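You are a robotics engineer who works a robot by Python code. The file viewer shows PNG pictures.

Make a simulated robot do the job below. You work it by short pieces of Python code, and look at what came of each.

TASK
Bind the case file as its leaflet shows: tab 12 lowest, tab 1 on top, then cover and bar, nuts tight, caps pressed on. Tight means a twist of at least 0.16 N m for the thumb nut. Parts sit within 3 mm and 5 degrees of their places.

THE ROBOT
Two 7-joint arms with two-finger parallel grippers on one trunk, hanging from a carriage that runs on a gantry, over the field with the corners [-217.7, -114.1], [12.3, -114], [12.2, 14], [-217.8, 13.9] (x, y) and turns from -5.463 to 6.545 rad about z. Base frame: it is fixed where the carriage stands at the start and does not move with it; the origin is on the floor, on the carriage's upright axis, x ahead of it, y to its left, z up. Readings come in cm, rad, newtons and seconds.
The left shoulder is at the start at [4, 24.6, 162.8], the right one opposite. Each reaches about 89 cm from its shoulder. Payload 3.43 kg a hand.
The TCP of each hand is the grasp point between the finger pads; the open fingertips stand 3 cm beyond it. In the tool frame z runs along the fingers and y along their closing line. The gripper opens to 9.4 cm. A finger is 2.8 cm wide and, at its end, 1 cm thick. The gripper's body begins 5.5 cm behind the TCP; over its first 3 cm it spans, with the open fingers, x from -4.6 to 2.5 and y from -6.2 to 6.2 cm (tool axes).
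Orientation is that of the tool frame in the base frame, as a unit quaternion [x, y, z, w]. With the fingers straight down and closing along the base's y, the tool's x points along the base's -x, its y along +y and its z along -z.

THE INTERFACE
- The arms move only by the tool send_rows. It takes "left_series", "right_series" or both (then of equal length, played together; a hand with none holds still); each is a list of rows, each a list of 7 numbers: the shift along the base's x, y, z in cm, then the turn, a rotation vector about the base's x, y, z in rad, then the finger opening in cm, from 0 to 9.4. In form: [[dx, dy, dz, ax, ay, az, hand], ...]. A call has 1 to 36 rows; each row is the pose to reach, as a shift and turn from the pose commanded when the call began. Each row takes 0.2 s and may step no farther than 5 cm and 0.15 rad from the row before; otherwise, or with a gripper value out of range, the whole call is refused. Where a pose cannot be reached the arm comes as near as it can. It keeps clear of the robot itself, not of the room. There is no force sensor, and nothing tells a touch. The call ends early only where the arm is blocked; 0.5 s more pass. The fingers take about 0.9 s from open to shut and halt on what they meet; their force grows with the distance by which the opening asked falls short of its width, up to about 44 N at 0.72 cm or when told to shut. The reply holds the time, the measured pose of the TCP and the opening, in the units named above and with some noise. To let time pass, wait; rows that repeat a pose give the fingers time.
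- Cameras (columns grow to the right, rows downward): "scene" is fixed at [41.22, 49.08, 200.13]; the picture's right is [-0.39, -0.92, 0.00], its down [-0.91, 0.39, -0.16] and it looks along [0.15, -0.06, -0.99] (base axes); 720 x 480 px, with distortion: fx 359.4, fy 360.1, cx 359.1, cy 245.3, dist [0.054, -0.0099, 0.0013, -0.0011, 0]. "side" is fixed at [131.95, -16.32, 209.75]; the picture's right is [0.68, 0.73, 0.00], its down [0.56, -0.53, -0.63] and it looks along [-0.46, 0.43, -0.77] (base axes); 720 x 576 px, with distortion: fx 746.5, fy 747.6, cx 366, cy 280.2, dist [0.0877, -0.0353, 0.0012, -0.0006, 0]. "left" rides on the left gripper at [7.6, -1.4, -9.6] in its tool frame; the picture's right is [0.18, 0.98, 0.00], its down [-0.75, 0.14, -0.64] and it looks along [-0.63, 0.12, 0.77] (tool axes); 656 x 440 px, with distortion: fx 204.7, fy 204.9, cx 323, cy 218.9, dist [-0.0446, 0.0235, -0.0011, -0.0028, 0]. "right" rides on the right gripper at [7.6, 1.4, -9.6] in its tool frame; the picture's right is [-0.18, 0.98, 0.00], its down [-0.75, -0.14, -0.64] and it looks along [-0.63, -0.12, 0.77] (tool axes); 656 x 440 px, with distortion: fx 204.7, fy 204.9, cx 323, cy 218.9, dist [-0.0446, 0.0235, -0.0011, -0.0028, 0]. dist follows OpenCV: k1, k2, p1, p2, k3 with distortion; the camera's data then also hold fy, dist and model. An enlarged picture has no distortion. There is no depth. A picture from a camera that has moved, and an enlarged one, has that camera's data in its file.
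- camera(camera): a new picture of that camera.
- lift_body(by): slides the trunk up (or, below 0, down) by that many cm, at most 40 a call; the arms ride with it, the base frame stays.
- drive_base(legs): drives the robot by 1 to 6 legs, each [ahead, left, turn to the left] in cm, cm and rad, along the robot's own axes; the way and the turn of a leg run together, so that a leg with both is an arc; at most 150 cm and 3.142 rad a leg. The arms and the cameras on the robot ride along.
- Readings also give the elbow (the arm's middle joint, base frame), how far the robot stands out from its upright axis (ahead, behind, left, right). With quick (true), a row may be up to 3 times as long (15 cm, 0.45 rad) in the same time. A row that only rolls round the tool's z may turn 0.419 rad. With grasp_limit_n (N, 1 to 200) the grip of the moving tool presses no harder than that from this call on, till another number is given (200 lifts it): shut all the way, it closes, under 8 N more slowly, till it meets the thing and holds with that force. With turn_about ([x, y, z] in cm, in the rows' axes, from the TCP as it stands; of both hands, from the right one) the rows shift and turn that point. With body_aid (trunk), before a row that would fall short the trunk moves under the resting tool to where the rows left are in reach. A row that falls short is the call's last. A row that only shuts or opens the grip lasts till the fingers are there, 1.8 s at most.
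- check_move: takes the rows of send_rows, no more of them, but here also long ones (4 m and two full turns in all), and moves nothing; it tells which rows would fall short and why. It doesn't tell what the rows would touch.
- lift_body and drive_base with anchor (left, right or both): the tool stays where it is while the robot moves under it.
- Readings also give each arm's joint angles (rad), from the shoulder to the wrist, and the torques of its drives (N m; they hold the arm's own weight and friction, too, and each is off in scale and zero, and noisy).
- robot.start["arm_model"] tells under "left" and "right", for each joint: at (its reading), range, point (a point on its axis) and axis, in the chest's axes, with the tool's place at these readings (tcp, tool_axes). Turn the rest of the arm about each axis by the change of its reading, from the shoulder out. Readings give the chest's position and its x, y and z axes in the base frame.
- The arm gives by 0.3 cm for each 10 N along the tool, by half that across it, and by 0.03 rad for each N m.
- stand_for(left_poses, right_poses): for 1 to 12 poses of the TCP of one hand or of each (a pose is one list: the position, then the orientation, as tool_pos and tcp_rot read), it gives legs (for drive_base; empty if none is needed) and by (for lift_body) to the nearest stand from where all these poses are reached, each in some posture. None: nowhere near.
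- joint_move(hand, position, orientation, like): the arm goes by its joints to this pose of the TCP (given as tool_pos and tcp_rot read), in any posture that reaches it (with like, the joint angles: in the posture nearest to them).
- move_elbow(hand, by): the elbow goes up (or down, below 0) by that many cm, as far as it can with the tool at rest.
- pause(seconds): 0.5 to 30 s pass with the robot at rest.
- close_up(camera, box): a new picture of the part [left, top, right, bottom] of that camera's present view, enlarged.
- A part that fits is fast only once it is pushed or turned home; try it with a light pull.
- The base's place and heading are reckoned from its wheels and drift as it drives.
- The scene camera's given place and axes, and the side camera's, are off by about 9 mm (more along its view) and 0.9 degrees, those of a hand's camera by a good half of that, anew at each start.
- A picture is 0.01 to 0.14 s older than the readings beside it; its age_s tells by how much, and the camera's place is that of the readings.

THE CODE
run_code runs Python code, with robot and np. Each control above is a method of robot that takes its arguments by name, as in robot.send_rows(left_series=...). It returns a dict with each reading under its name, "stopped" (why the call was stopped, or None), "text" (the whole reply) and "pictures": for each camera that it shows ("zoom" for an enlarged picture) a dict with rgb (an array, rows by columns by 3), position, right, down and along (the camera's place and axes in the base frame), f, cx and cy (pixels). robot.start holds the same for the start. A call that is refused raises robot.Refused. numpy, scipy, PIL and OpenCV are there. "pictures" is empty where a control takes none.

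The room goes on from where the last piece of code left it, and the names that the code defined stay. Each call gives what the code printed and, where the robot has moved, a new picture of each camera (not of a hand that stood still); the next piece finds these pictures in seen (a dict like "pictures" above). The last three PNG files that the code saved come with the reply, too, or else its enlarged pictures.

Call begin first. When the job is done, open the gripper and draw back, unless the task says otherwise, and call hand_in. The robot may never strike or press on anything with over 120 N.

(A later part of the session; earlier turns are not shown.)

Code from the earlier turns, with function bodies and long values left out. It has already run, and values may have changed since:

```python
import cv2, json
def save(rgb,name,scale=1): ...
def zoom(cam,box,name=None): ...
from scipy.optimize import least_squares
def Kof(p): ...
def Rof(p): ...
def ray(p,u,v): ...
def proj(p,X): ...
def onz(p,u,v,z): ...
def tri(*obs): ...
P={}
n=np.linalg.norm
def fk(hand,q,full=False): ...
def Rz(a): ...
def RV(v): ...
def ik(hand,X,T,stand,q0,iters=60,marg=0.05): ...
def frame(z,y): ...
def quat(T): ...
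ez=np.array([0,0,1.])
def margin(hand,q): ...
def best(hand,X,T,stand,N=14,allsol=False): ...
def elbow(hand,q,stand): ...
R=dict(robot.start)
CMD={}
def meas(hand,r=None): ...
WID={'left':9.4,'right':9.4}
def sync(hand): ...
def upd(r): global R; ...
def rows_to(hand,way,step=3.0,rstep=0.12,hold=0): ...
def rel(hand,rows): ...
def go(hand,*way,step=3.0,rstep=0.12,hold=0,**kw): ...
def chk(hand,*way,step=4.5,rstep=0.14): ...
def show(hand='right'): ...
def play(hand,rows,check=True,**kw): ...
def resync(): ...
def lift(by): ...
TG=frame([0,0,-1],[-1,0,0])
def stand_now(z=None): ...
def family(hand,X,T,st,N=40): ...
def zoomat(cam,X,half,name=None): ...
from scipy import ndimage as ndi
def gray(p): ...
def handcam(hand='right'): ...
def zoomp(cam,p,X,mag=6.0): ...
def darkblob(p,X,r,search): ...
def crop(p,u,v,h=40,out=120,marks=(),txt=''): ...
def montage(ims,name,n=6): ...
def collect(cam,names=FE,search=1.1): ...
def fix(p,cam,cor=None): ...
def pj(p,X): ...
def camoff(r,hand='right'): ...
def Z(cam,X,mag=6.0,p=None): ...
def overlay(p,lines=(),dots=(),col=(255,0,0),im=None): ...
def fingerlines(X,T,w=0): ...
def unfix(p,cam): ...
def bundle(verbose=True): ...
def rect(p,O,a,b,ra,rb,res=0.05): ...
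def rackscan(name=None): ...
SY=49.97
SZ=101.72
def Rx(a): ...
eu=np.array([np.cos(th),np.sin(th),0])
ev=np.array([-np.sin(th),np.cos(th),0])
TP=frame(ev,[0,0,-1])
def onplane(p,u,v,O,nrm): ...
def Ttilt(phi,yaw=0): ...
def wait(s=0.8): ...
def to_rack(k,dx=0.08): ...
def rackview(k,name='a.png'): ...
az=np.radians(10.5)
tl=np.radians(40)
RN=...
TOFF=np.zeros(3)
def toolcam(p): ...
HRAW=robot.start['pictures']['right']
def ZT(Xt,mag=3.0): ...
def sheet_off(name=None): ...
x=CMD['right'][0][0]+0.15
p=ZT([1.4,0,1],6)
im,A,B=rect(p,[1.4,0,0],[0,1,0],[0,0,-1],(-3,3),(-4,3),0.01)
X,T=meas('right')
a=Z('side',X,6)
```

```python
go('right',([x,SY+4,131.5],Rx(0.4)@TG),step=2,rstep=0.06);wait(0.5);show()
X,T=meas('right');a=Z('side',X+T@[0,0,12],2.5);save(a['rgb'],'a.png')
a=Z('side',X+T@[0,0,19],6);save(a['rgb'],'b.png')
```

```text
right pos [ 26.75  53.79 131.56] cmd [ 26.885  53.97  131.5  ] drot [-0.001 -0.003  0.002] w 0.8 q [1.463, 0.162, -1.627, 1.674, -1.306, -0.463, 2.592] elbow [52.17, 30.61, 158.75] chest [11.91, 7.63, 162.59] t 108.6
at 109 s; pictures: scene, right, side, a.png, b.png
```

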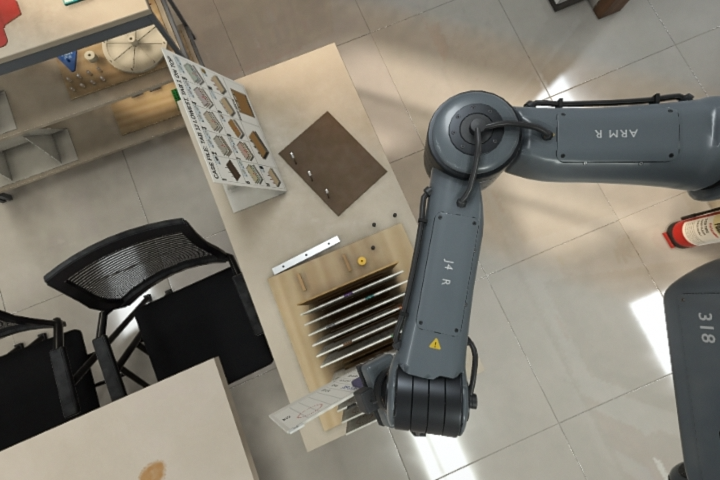

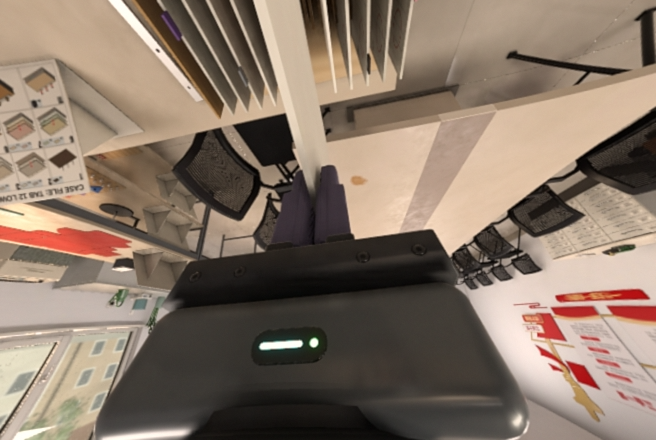

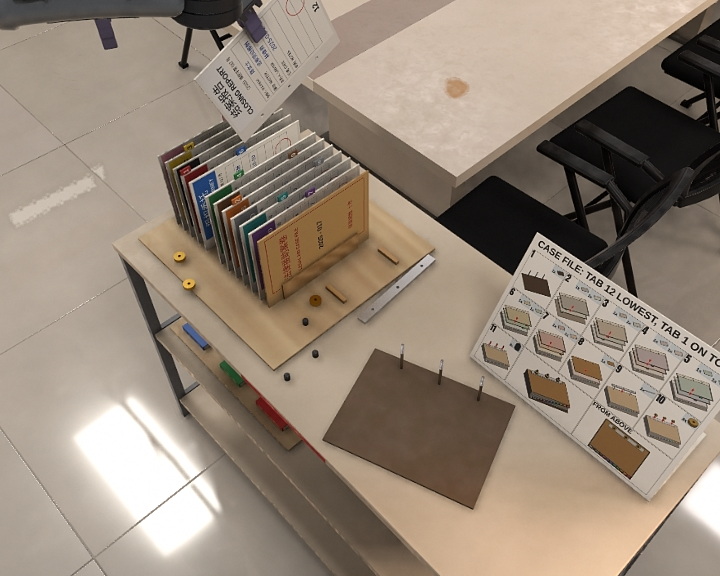

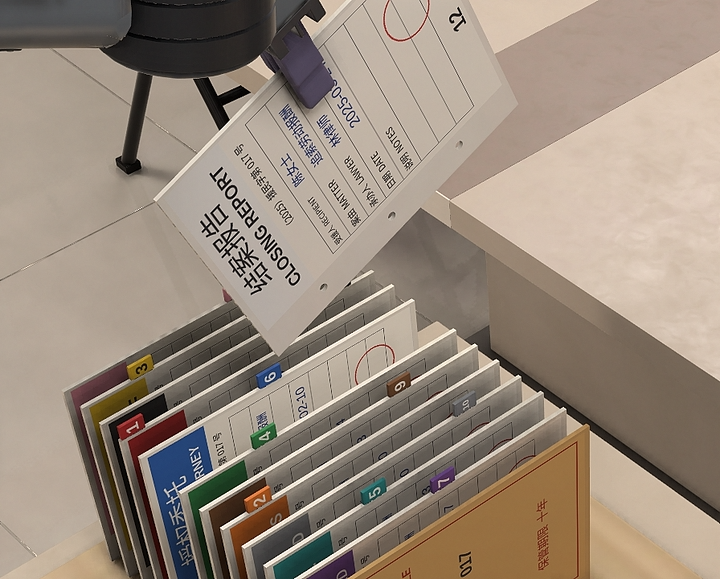

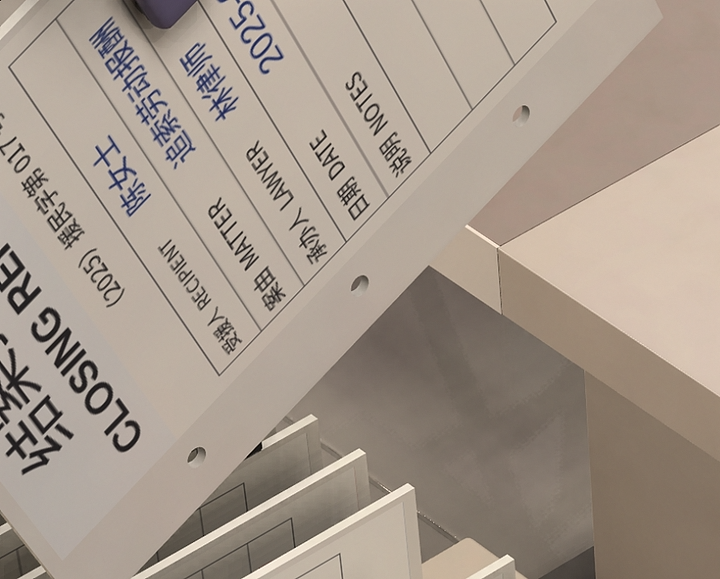

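```python
PM=(P['p1t']+P['p2t']+P['p3t'])/3
XP=PM-ev*19.0
go('right',([62,55,137],Rx(0.9)@TG),([XP[0],XP[1],151],TP),step=2.5,rstep=0.08);wait(0.5);show()
lift(106-R['chest position'][2]);wait(0.5);show()
a=Z('side',PM+[0,0,4],6);save(a['rgb'],'a.png');b=Z('scene',PM+[0,0,4],6);save(b['rgb'],'b.png')
c=handcam();save(ZT([5,0,15],2)['rgb'],'c.png')
```

```text
right pos [ 91.59  29.97 150.95] cmd [ 91.618  30.241 151.   ] drot [-0.001  0.004 -0.   ] w 0.8 q [0.965, 1.316, -1.393, 0.775, 0.983, 1.244, 0.616] elbow [69.14, -3.57, 156.75] chest [11.96, 7.59, 163.07] t 118.0
right pos [91.42 29.95 94.01] cmd [91.618 30.241 93.93 ] drot [-0.001  0.004 -0.   ] w 0.81 q [0.981, 1.314, -1.412, 0.77, 1.0, 1.243, 0.634] elbow [69.1, -3.4, 99.83] chest [11.9, 7.68, 105.88] t 127.0
at 127 s; pictures: scene, right, left, side, a.png, b.png, c.png
```

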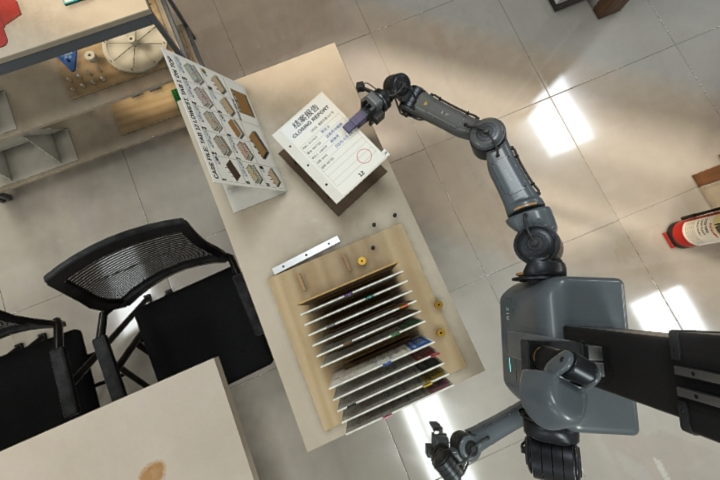

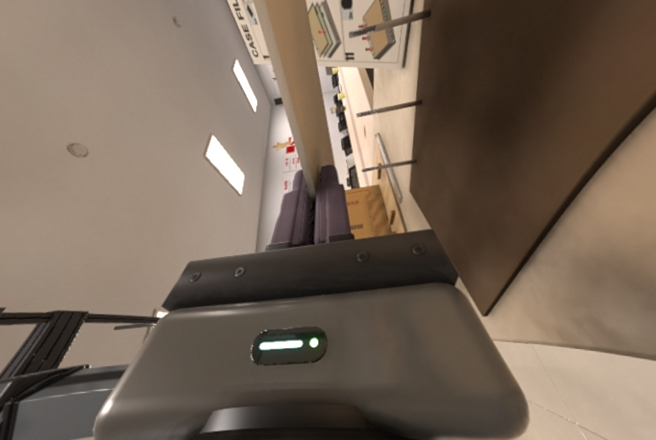

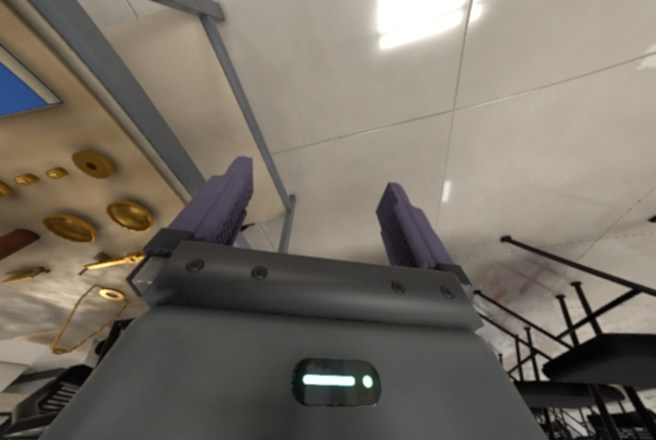

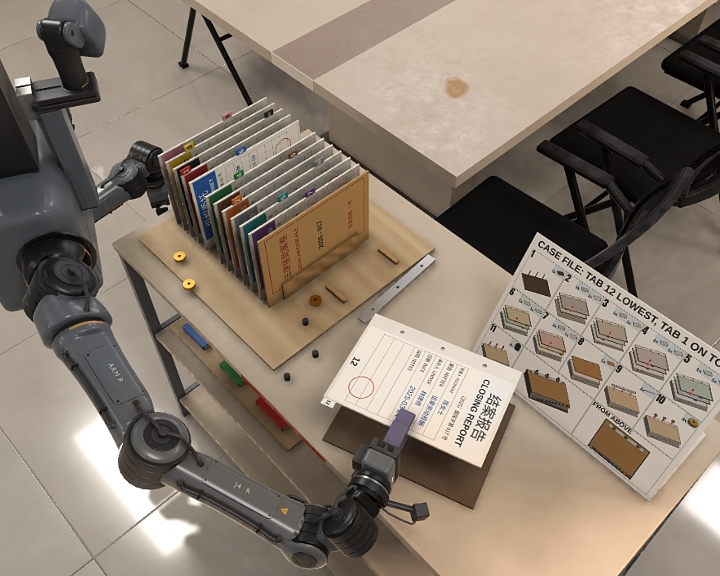

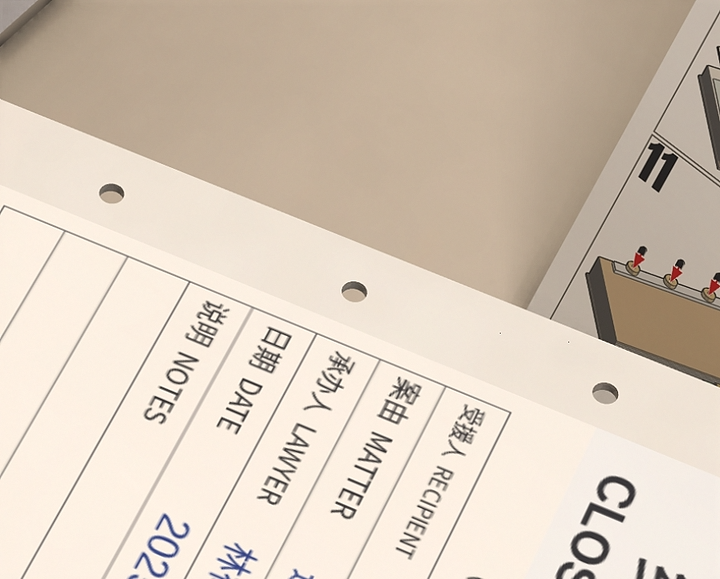

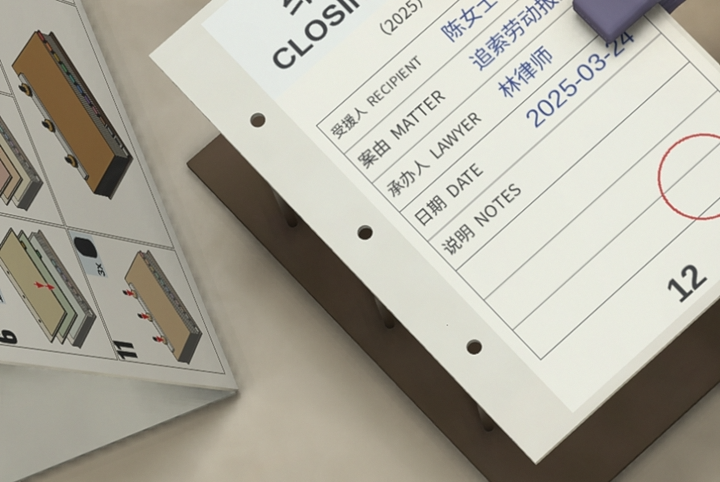

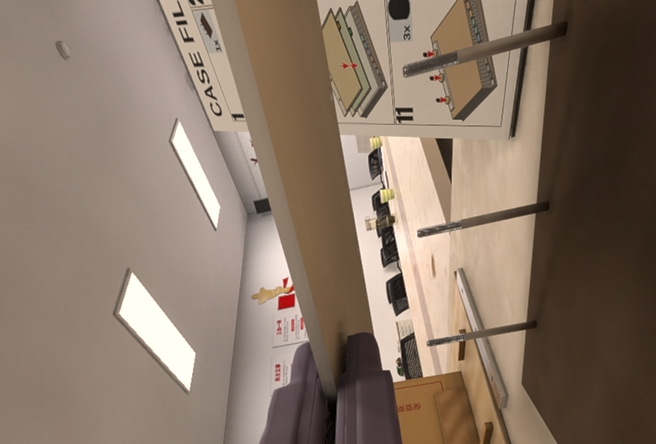

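```python
EX=np.array([1.,0,0]);EY=np.array([0,1.,0])
def sample(p,G):
    uv,_=pj(p,G);return cv2.remap(np.asarray(p['rgb']).astype(np.float32),uv[...,0].astype(np.float32),uv[...,1].astype(np.float32),cv2.INTER_LINEAR)
def findhole(p,X,r=0.4,search=1.0,nrm=ez,ring=(1.25,1.6)):
    a=np.cross(EY,nrm);a/=n(a);b=np.cross(nrm,a)
    g=np.arange(-search-2*r,search+2*r,0.025);G=X+g[None,:,None]*a+g[:,None,None]*b
    im=sample(p,G);rr=np.hypot(g[None,:],g[:,None])
    k=np.arange(-int(ring[1]*r/0.025)-1,int(ring[1]*r/0.025)+2)*0.025;kr=np.hypot(k[None],k[:,None])
    ki=(kr<r).astype(np.float32);ko=((kr>ring[0]*r*0.9)&(kr<ring[1]*r)).astype(np.float32);ki/=ki.sum();ko/=ko.sum()
    mo=cv2.filter2D(im,-1,ko);vo=cv2.filter2D(im*im,-1,ko)-mo**2
    di=cv2.filter2D(im*im,-1,ki)-2*mo*cv2.filter2D(im,-1,ki)+mo**2
    sc_=np.sqrt(np.maximum(di.sum(2),0))-1.5*np.sqrt(np.maximum(vo.sum(2),0));sc_[rr>search]=-1e9
    i,j=np.unravel_index(sc_.argmax(),sc_.shape);C=G[i,j]
    an=np.linspace(0,2*np.pi,48,endpoint=False);D=np.cos(an)[:,None]*a+np.sin(an)[:,None]*b
    rs=np.arange(0.3*r,ring[1]*r+0.005,0.01);rad=r
    for it in range(2):
        pr=sample(p,C+rs[None,:,None]*D[:,None,:]);bg=np.median(pr[:,rs>ring[0]*r],axis=1,keepdims=True)
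        bg=np.median(bg,axis=0,keepdims=True)*0.5+bg*0.5
        d=np.linalg.norm(pr-bg,axis=2);E=[];W=[]
        for t in range(48):
            idx=np.where(d[t]>28)[0];idx=idx[rs[idx]<1.35*r]
            if not len(idx):continue
            j=idx[-1];lv=d[t,max(j-9,0):j+1].max()*0.5;jj=np.where(d[t,:min(j+6,len(rs)-1)]>lv)[0][-1]
            e=rs[jj]+0.01*np.clip((d[t,jj]-lv)/(d[t,jj]-d[t,jj+1]+1e-6),0,1);E.append([e*np.cos(an[t]),e*np.sin(an[t])])
        E=np.array(E)
        if len(E)<12:return None
        s=least_squares(lambda c:np.r_[np.hypot(E[:,0]-c[0],E[:,1]-c[1])-c[2],(c[2]-r)*0.5],[0,0,r],loss='cauchy',f_scale=0.012)
        C=C+s.x[0]*a+s.x[1]*b;rad=s.x[2]
    return C,rad,np.mean(np.abs(s.fun[:-1])<0.025)*len(E)/48
def tri3(pa,Xa,pb,Xb):
    ua=pj(pa,Xa)[0];ub=pj(pb,Xb)[0];return tri((pa,*ua),(pb,*ub))
def holes(H0,r=0.4,search=1.0,nrm=ez,name=None,ring=(1.25,1.6),verbose=True):
    c=np.mean(H0,0);pa=Z('side',c,6);pb=Z('scene',c,6);out=[];ims=[];ims2=[]
    for X in H0:
        fa=findhole(pa,X,r,search,nrm,ring);fb=findhole(pb,X,r,search,nrm,ring)
        if fa is None or fb is None:
            for p_,L in ((pa,ims),(pb,ims2)): L.append(crop(p_,*pj(p_,X)[0],1.5*p_['f']/pj(p_,X)[1],120))
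            out.append([np.nan]*3);continue
        Y,e=tri3(pa,fa[0],pb,fb[0]);out.append(Y)
        if verbose or min(fa[2],fb[2])<0.6:print('  hole',Y,e,'r %.3f %.3f q %.2f %.2f'%(fa[1],fb[1],fa[2],fb[2]))
        for p_,f,L in ((pa,fa,ims),(pb,fb,ims2)):
            uv,d=pj(p_,f[0]);L.append(crop(p_,*uv,0.9*p_['f']/d,120,[uv]))
    if name:montage(ims+ims2,name,6)
    return np.array(out)
X,T=meas('right')
HT=np.array([[-8.3,-0.2,19],[0,-0.2,19],[8.3,-0.2,19]])
H=holes(X+HT@T.T,name='a.png');print((H-X)@T, n(H[0]-H[1]),n(H[2]-H[1]))
go('right',(CMD['right'][0]-ev*8,TP),step=2);wait(0.5)
pa=Z('side',PM,6);pb=Z('scene',PM,6);PO=np.array([P['p1t'],P['p2t'],P['p3t']])
montage([crop(p_,*pj(p_,Xq)[0],0.9*p_['f']/pj(p_,Xq)[1],240,[pj(p_,Xq)[0]]) for p_ in (pa,pb) for Xq in PO],'b.png',3)
```

```text
hole [77.311 44.765 93.363] [0.01, 0.01] r 0.388 0.384 q 1.00 1.00
  hole [85.135 47.616 93.325] [0.02, 0.02] r 0.388 0.383 q 1.00 1.00
  hole [92.957 50.47  93.289] [0.03, 0.03] r 0.387 0.385 q 1.00 1.00
[[-8.095  0.695 18.787]
 [ 0.232  0.698 18.749]
 [ 8.558  0.699 18.714]] 8.327314852557711 8.326124423946554
at 129 s; pictures: scene, right, side, a.png, b.png
```

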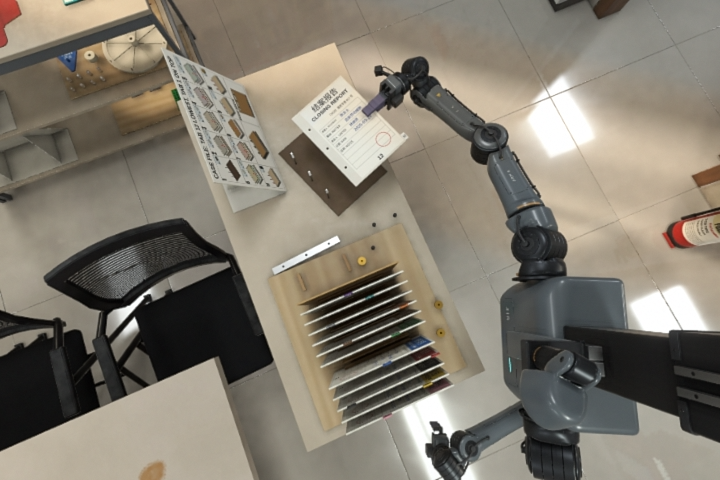

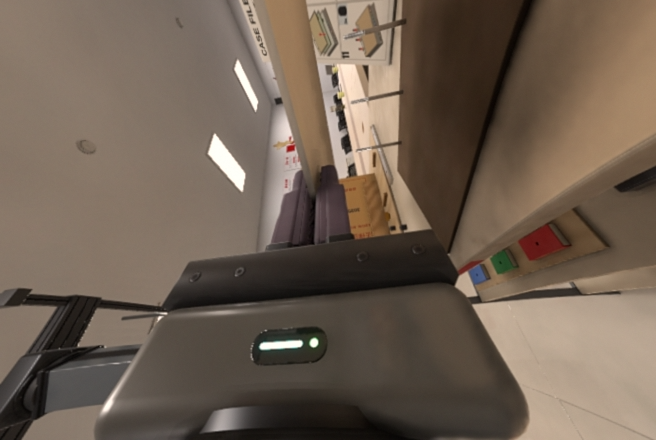

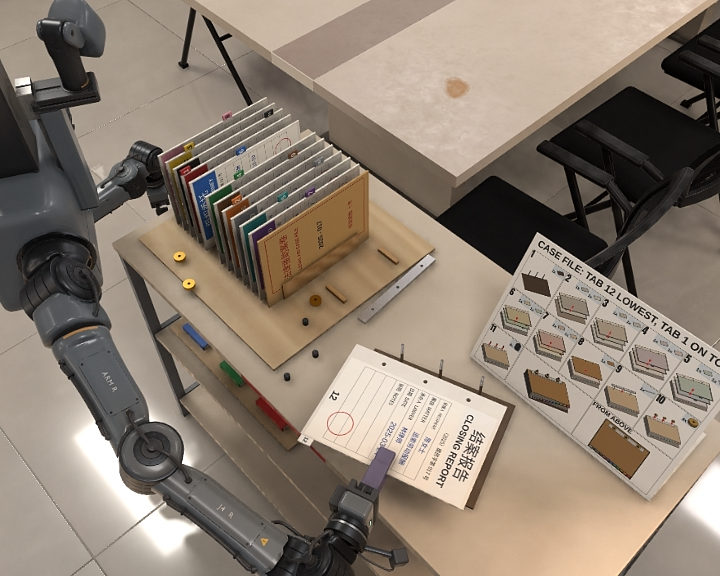

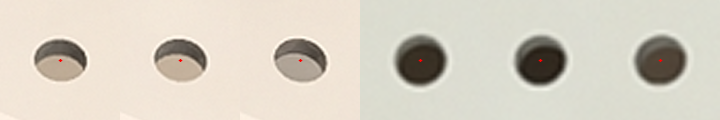

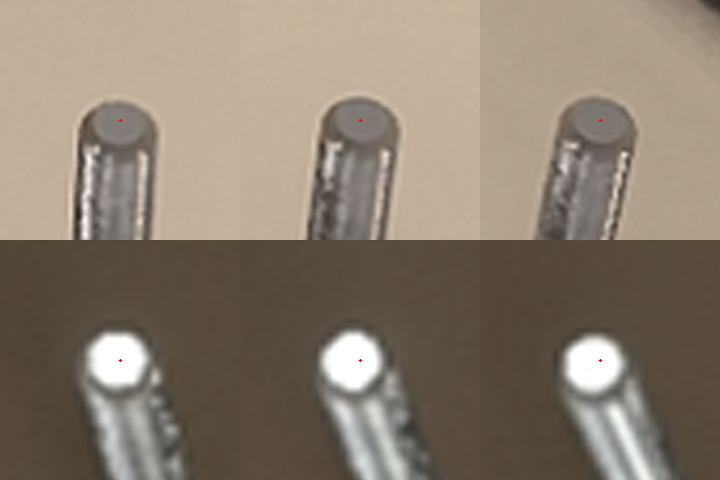

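```python
offs={'side':[(118,122),(120,120),(120,121)],'scene':[(117,120),(112,121),(114,123)]}
POST=[]
for i,Xq in enumerate(PO):
    ob=[]
    for cam,p_ in (('side',pa),('scene',pb)):
        uv,d=pj(p_,Xq);s=0.9*p_['f']/d/120;ob.append((p_,*(uv+(np.array(offs[cam][i])-120)*s)))
    Y,e=tri(*ob);POST.append(Y);print(Y,e)
POST=np.array(POST);print(n(POST[0]-POST[1]),n(POST[2]-POST[1]))
gg=np.arange(-0.3,0.301,0.015)
def patch(p,X,g):return sample(p,X+g[None,:,None]*EX+g[:,None,None]*EY).mean(2).astype(np.float32)
TPL={(cam,i):patch(p_,POST[i],gg) for cam,p_ in (('side',pa),('scene',pb)) for i in range(3)}
MASK=(np.hypot(gg[None],gg[:,None])<0.27).astype(np.float32)
def posts(name=None,search=0.6,update=True):
    global POST,eu,ev,TP
    c=POST.mean(0);pa=Z('side',c,6);pb=Z('scene',c,6);out=[];ims=[]
    g=np.arange(-0.3-search,0.3+search+1e-6,0.015)
    for i in range(3):
        f=[];q=[]
        for cam,p_ in (('side',pa),('scene',pb)):
            m=np.nan_to_num(cv2.matchTemplate(patch(p_,POST[i],g),TPL[cam,i],cv2.TM_CCOEFF_NORMED,mask=MASK),nan=-1,posinf=-1,neginf=-1)
            a,b=np.unravel_index(m.argmax(),m.shape);Y=POST[i]+(g[b]+0.3)*EX+(g[a]+0.3)*EY;f.append(Y);q.append(m.max())
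            ims.append(crop(p_,*pj(p_,Y)[0],0.9*p_['f']/pj(p_,Y)[1],120,[pj(p_,Y)[0]]))
        print('  post',i,f[0][:2]-POST[i,:2],f[1][:2]-POST[i,:2],np.round(q,2));out.append((f,q))
    if name:montage(ims[::2]+ims[1::2],name,6)
    return out
o=posts()
def align(H,tgt):
    c=H.mean(0);d=H[2]-H[0];dt=tgt[2]-tgt[0]
    rv=np.cross(d/n(d),dt/n(dt));Rm=RV(rv);X,T=CMD['right']
    return tgt.mean(0)+Rm@(X-c),Rm@T,rv
def servo(dz,tol=0.035,nmax=4,name=None,nrm=ez):
    global HC
    tgt=POST+[0,0,dz];tgt[:,2]=tgt[:,2].mean()
    for it in range(nmax+1):
        X,T=CMD['right'];H=X+HC@T.T
        Xn,Tn,rv=align(H,tgt);go('right',(Xn,Tn),step=1.0,rstep=0.04);wait(0.8)
        H=holes(tgt,search=0.6,verbose=False,name=name,nrm=nrm);X,T=CMD['right'];HC=(H-X)@T
        E=(H-tgt)@np.array([eu,ev,ez]).T;print(' err u,v,z',E.ravel())
        if np.abs(E[:,:2]).max()<tol and np.abs(E[:,2]).max()<0.15:return True
    return False
X,T=CMD['right'];HC=(H-(X+ev*8))@T
print(servo(1.6,0.1,1));print(servo(0.7,name='a.png'));show()
```

```text
[77.228 45.183 88.846] [0.02, 0.02]
[85.03  48.088 88.827] [0.03, 0.03]
[92.839 50.987 88.836] [0.02, 0.02]
8.325146575499343 8.329471975611522
  post 0 [0. 0.] [0.    0.015] [0.99 0.98]
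  post 1 [0. 0.] [0. 0.] [0.99 0.98]
  post 2 [0. 0.] [0. 0.] [0.99 0.98]
 err u,v,z [ 0.041  0.052  0.059  0.039  0.002  0.06   0.032 -0.039  0.063]
True
 err u,v,z [ 0.03  -0.038 -0.043  0.028 -0.017  0.008  0.023  0.013  0.064]
 err u,v,z [-0.056  0.009 -0.063 -0.057  0.028 -0.059 -0.067  0.062 -0.068]
 err u,v,z [-0.084 -0.011  0.017 -0.087  0.009  0.019 -0.095  0.043  0.012]
 err u,v,z [ 0.094  0.085  0.027  0.093  0.037 -0.029  0.088 -0.002 -0.084]
 err u,v,z [ 0.081  0.036  0.033  0.078 -0.013  0.024  0.074 -0.05   0.017]
False
right pos [91.5  30.56 90.1 ] cmd [91.665 30.682 90.146] drot [ 0.004  0.004 -0.005] w 0.81 q [0.838, 1.211, -1.25, 0.648, 1.021, 1.312, 0.616] elbow [68.72, -1.37, 96.54] chest [11.89, 7.68, 105.94] t 138.3
at 138 s; pictures: scene, right, side, a.png
```

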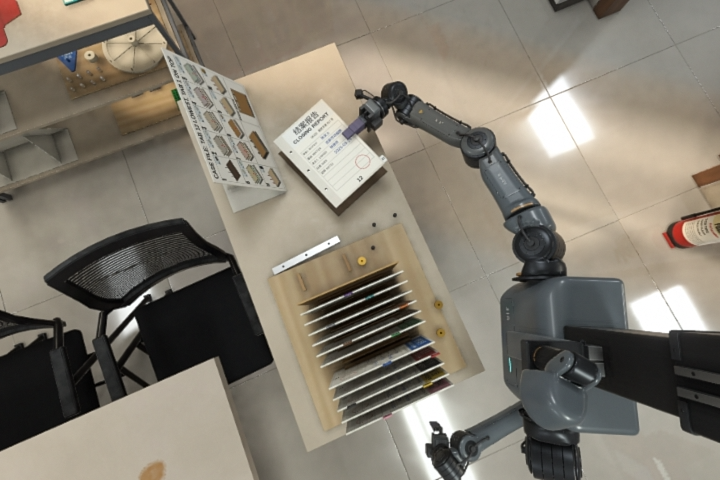

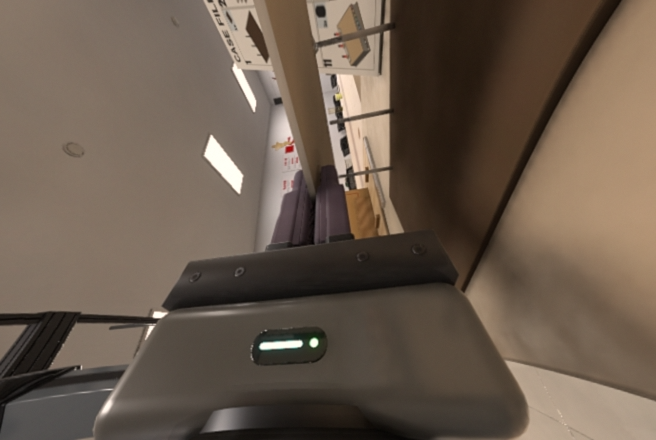

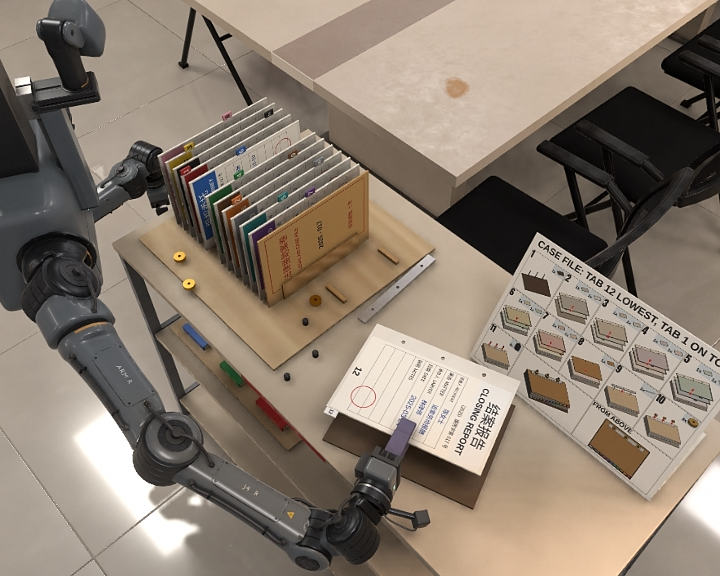

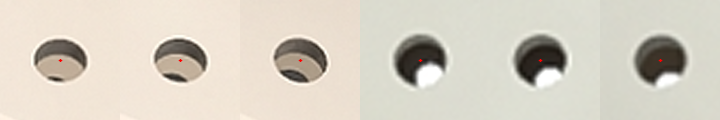

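```python
UV=np.array([eu,ev,ez]).T
def servo(dz,tol=0.07,nmax=5,name=None,nrm=ez,first=True,search=0.6):
    global HC
    tgt=POST+[0,0,dz];tgt[:,2]=tgt[:,2].mean()
    for it in range(nmax+1):
        X,T=CMD['right'];H=X+HC@T.T
        Xn,Tn,rv=align(H,tgt)
        if n(H.mean(0)-tgt.mean(0))<0.25:
            g=0.6;rv=rv*(0.6 if n(rv)>0.004 else 0.3);c=H.mean(0);Xn=c+g*(tgt.mean(0)-c)+RV(rv)@(X-c);Tn=RV(rv)@T
        go('right',(Xn,Tn),step=1.0,rstep=0.04);wait(0.7)
        H=holes(tgt,search=search,verbose=False,name=name,nrm=nrm)
        if np.isnan(H).any():raise RuntimeError('holes not found')
        X,T=CMD['right'];HC=(H-X)@T
        E=(H-tgt)@UV;print(' err u,v,z',E.ravel())
        if np.hypot(E[:,0],E[:,1]).max()<tol and np.abs(E[:,2]).max()<0.17:return True
    return False
ok=servo(0.7)
if ok:
    X,T=CMD['right'];go('right',(X-[0,0,1.5],T),step=0.3);wait(0.5);show()
    a=Z('side',PM,6);save(a['rgb'],'a.png');save(ZT([5,0,18],3)['rgb'],'c.png')
    H=holes(POST-[0,0,0.8],search=0.5,name='b.png');print((H-POST)@UV)
```

```text
err u,v,z [-0.047 -0.085 -0.145 -0.049 -0.059 -0.116 -0.056 -0.03  -0.078]
 err u,v,z [-0.059  0.026 -0.031 -0.059  0.048  0.005 -0.066  0.081  0.037]
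 err u,v,z [ 0.147  0.009  0.082  0.146 -0.041  0.07   0.139 -0.079  0.047]
 err u,v,z [-0.079 -0.015 -0.053 -0.079  0.006 -0.019 -0.088  0.043  0.004]
 err u,v,z [-0.078 -0.012 -0.057 -0.078  0.009 -0.023 -0.087  0.044  0.001]
 err u,v,z [ 0.103  0.07   0.095  0.103  0.023  0.068  0.096 -0.013  0.045]
at 145 s; pictures: scene, side, 333_zoom.png, 337_zoom.png, 338_zoom.png
```

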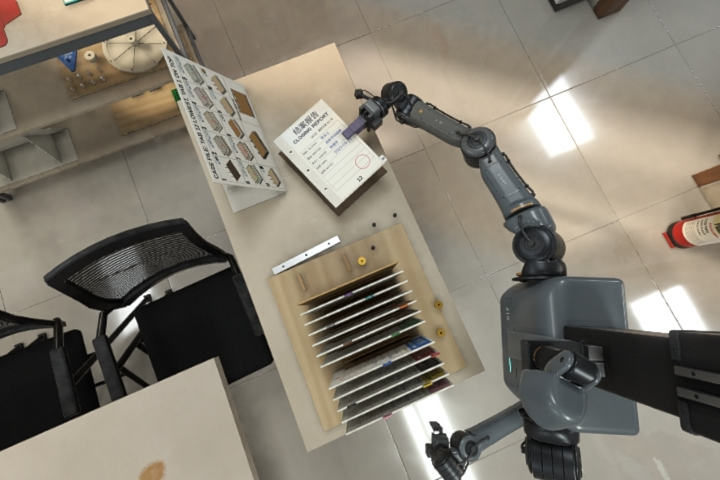

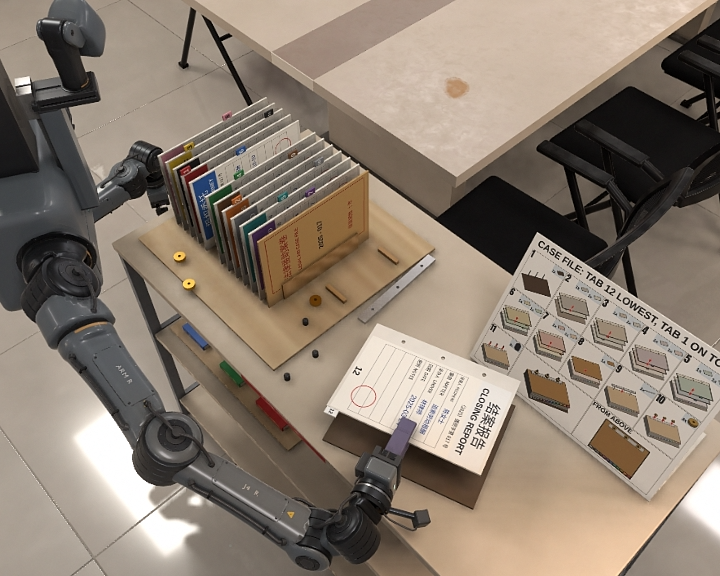

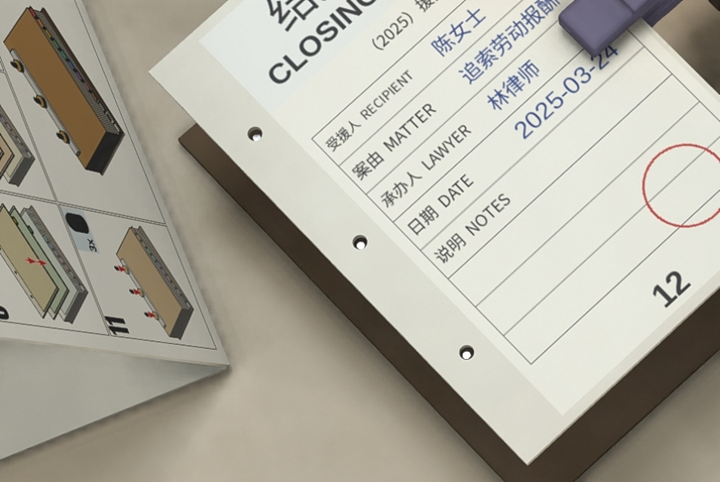

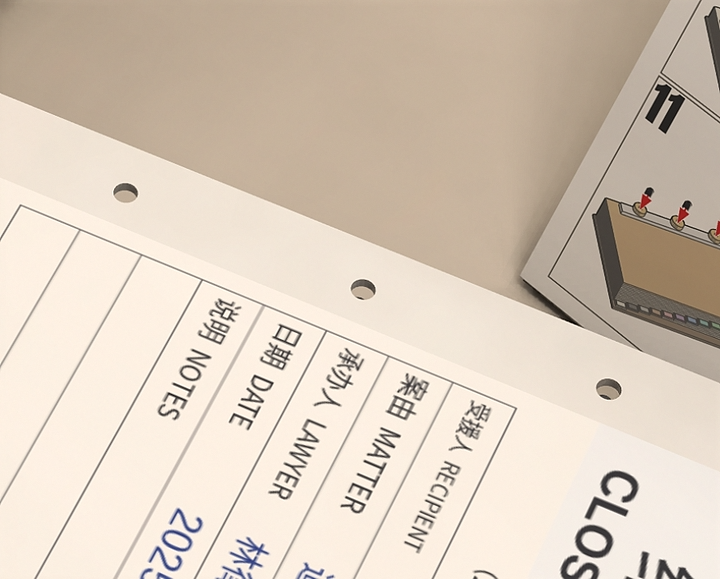

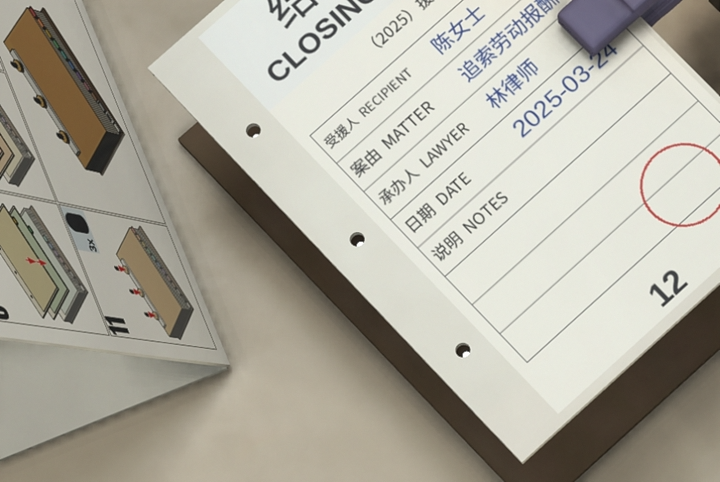

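```python
def servo(dz,tol=0.07,nmax=4,name='b.png',nrm=ez,search=0.6,up=0.9,gain=0.9,**kw):
    global HC
    tgt=POST+[0,0,dz];tgt[:,2]=tgt[:,2].mean()
    for it in range(nmax+1):
        X,T=CMD['right'];H=X+HC@T.T
        Xn,Tn,rv=align(H,tgt)
        if it>0:
            rv=rv*gain;c=H.mean(0);Xn=c+gain*(tgt.mean(0)-c)+RV(rv)@(X-c);Tn=RV(rv)@T
        play('right',rows_to('right',[(Xn+[0,0,up],Tn)],1.5,0.05,hold=1)+[(Xn+[0,0,up*s],Tn,WID['right']) for s in (.67,.33,0)]);wait(0.5)
        H=holes(tgt,search=search,verbose=False,name=name,nrm=nrm,**kw)
        if np.isnan(H).any():raise RuntimeError('holes not found')
        X,T=CMD['right'];HC=(H-X)@T
        E=(H-tgt)@UV;print(' err u,v,z',E.ravel())
        if np.hypot(E[:,0],E[:,1]).max()<tol and np.abs(E[:,2]).max()<0.17:return True
    return False
ok=servo(0.7)
if ok:
    X,T=CMD['right'];go('right',(X-[0,0,1.5],T),step=0.3);wait(0.5);show()
    a=Z('side',PM,6);save(a['rgb'],'a.png');save(ZT([5,0,18],3)['rgb'],'c.png')
    H=holes(POST-[0,0,0.8],search=0.5,name='b.png');print((H-POST)@UV)
```

```text
err u,v,z [-0.023 -0.051 -0.032 -0.025 -0.024 -0.015 -0.033  0.012  0.006]
right pos [91.56 30.44 88.65] cmd [91.662 30.67  88.615] drot [ 0.001 -0.    -0.002] w 0.81 q [0.794, 1.169, -1.169, 0.599, 0.983, 1.372, 0.571] elbow [68.45, -0.25, 95.24] chest [11.89, 7.68, 105.94] t 149.0
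  hole [77.224 45.102 88.008] [0.03, 0.03] r 0.397 0.411 q 0.69 0.67
  hole [85.015 48.037 88.025] [0.03, 0.03] r 0.406 0.413 q 0.67 0.67
  hole [92.802 50.964 88.047] [0.02, 0.02] r 0.414 0.402 q 0.50 0.71
[[-0.032 -0.075 -0.838]
 [-0.031 -0.043 -0.802]
 [-0.042 -0.009 -0.789]]
at 149 s; pictures: scene, right, side, a.png, c.png, b.png
```

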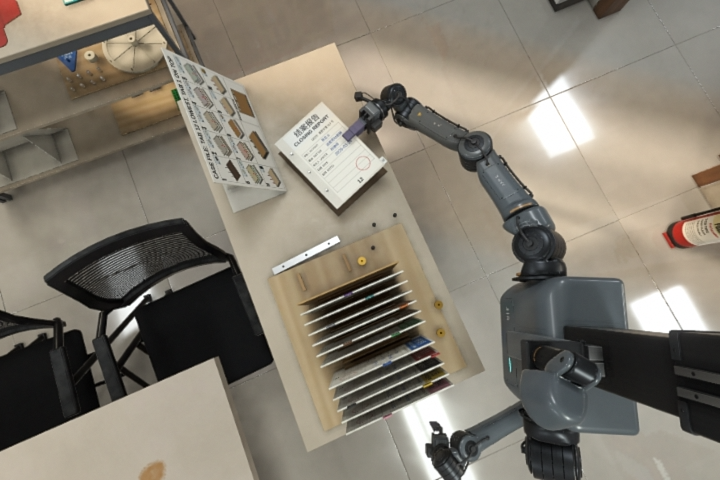

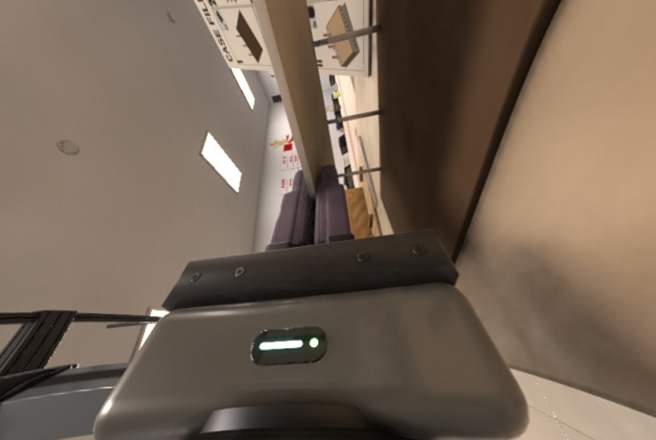

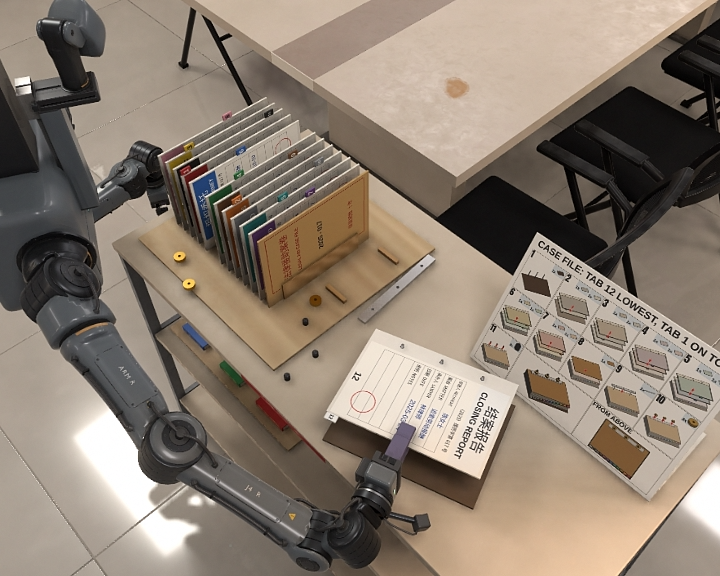

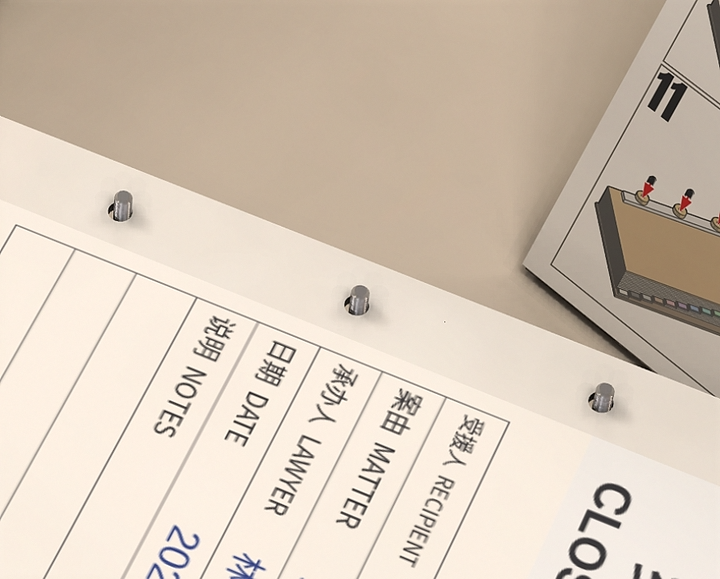

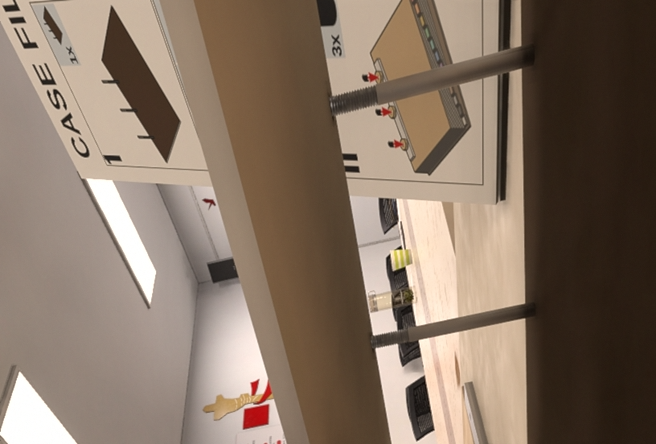

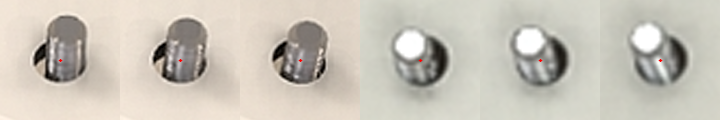

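```python
X0,T0=CMD['right'];HM=HC.mean(0)+[0,0.2,0];C0=X0+T0@HM;print(C0,HM)
def pose_at(ztop,phi,d=np.zeros(3)):
    T=RV(-eu*phi)@T0;C=np.array([C0[0],C0[1],ztop-0.2])+d;return C-T@HM,T
def nrm_at(phi):return RV(-eu*(phi+0.04))@ez
def lookh(ztop,phi,name='b.png'):
    tg=POST.copy();tg[:,2]=ztop;H=holes(tg,search=0.45,nrm=nrm_at(phi),name=name,verbose=False);E=(H-tg)@UV;print('holes err',E.ravel());return E
go('right',pose_at(85,0.05),step=0.5,rstep=0.02);wait(0.5);show();E=lookh(85,0.05,'a.png');o=posts()
go('right',pose_at(81.7,0.16),step=0.5,rstep=0.02);wait(0.5);show();E=lookh(81.7,0.16,'b.png');o=posts()
```

```text
[85.015 48.057 87.823] [-0.007  0.794 18.614]
right pos [91.41 30.63 86.55] cmd [91.641 30.729 86.522] drot [-0.001  0.002 -0.002] w 0.81 q [0.812, 1.159, -1.241, 0.572, 0.972, 1.367, 0.545] elbow [68.53, 0.32, 95.08] chest [11.9, 7.68, 105.94] t 150.9
holes err [-0.072  0.003  0.03  -0.077  0.028  0.001 -0.089  0.058 -0.021]
  post 0 [0. 0.] [0.015 0.015] [0.98 0.91]
  post 1 [0. 0.] [ 0.015 -0.015] [0.97 0.93]
  post 2 [0. 0.] [0.015 0.   ] [0.95 0.92]
right pos [91.43 30.83 85.25] cmd [91.536 31.012 85.248] drot [-0.001 -0.003 -0.002] w 0.81 q [0.941, 1.178, -1.511, 0.565, 1.021, 1.302, 0.576] elbow [68.64, 0.18, 96.68] chest [11.89, 7.68, 105.94] t 152.9
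holes err [-0.037 -0.024  0.022 -0.04   0.003  0.042 -0.045  0.038  0.045]
  post 0 [ 0.    -0.015] [0. 0.] [0.98 0.88]
  post 1 [ 0.    -0.015] [ 0.    -0.015] [0.98 0.92]
  post 2 [0. 0.] [0.015 0.   ] [0.96 0.9 ]
at 153 s; pictures: scene, right, side, a.png, b.png
```

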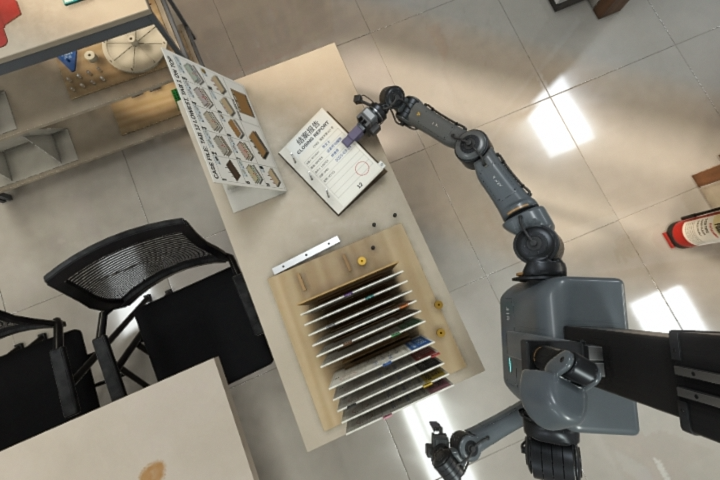

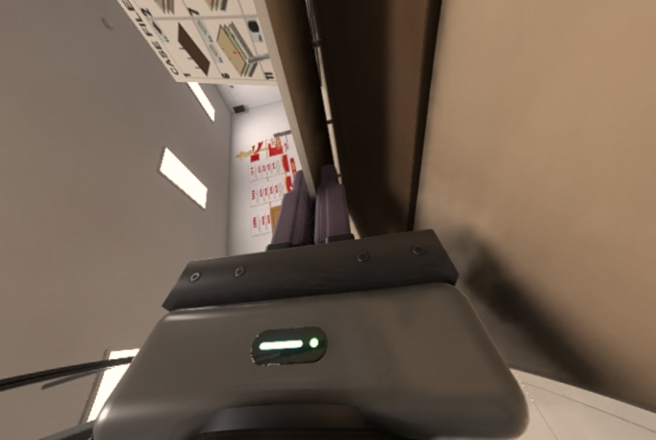

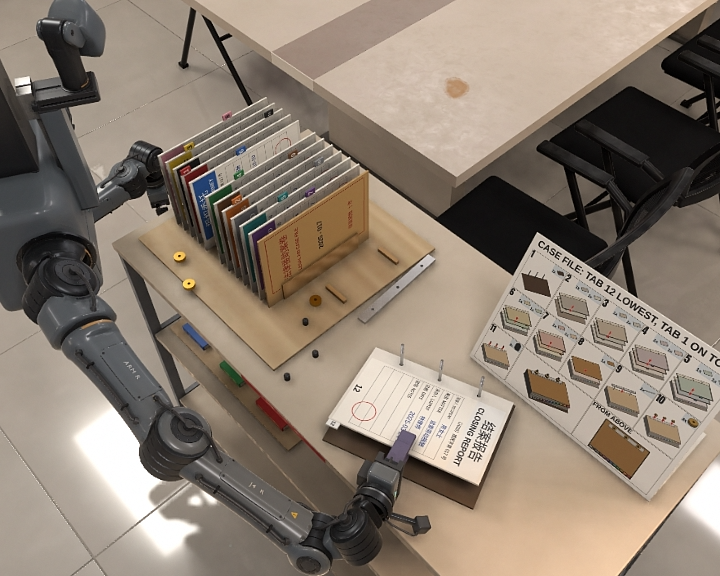

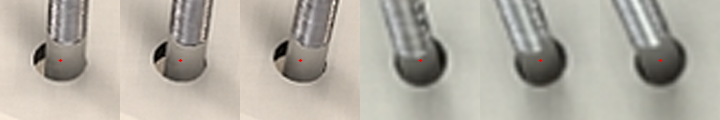

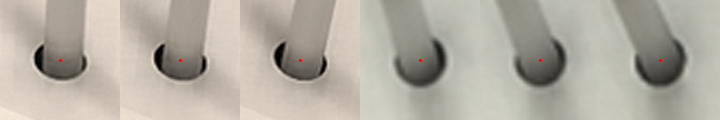

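```python
X,T=CMD['right']
play('right',[(X,T,w) for w in (1.3,1.9,2.5,3.1,3.7,4.3,5.0,5.0)]);show()
save(ZT([2,3,3],2)['rgb'],'a.png')
go('right',(X-ev*5.5,T),step=0.6);wait(0.5);show()
save(ZT([2,3,6],2)['rgb'],'b.png');o=posts()
a=Z('side',PM-ev*9-[0,0,8],3.2);save(a['rgb'],'c.png')
```

```text
right pos [91.34 30.9  85.44] cmd [91.536 31.012 85.248] drot [-0.001 -0.002 -0.001] w 4.97 q [0.946, 1.182, -1.525, 0.572, 1.028, 1.293, 0.583] elbow [68.76, 0.09, 96.71] chest [11.9, 7.69, 105.94] t 155.6
right pos [93.25 25.78 85.21] cmd [93.444 25.853 85.248] drot [-0.001 -0.002 -0.001] w 4.99 q [0.764, 1.206, -1.199, 0.52, 0.888, 1.48, 0.469] elbow [68.51, -1.34, 95.91] chest [11.91, 7.68, 105.94] t 159.0
  post 0 [ 0.03 -0.09] [ 0.045 -0.09 ] [0.98 0.9 ]
  post 1 [ 0.045 -0.105] [ 0.03  -0.105] [0.98 0.91]
  post 2 [ 0.045 -0.105] [ 0.045 -0.09 ] [0.98 0.9 ]
at 159 s; pictures: scene, right, side, a.png, b.png, c.png
```

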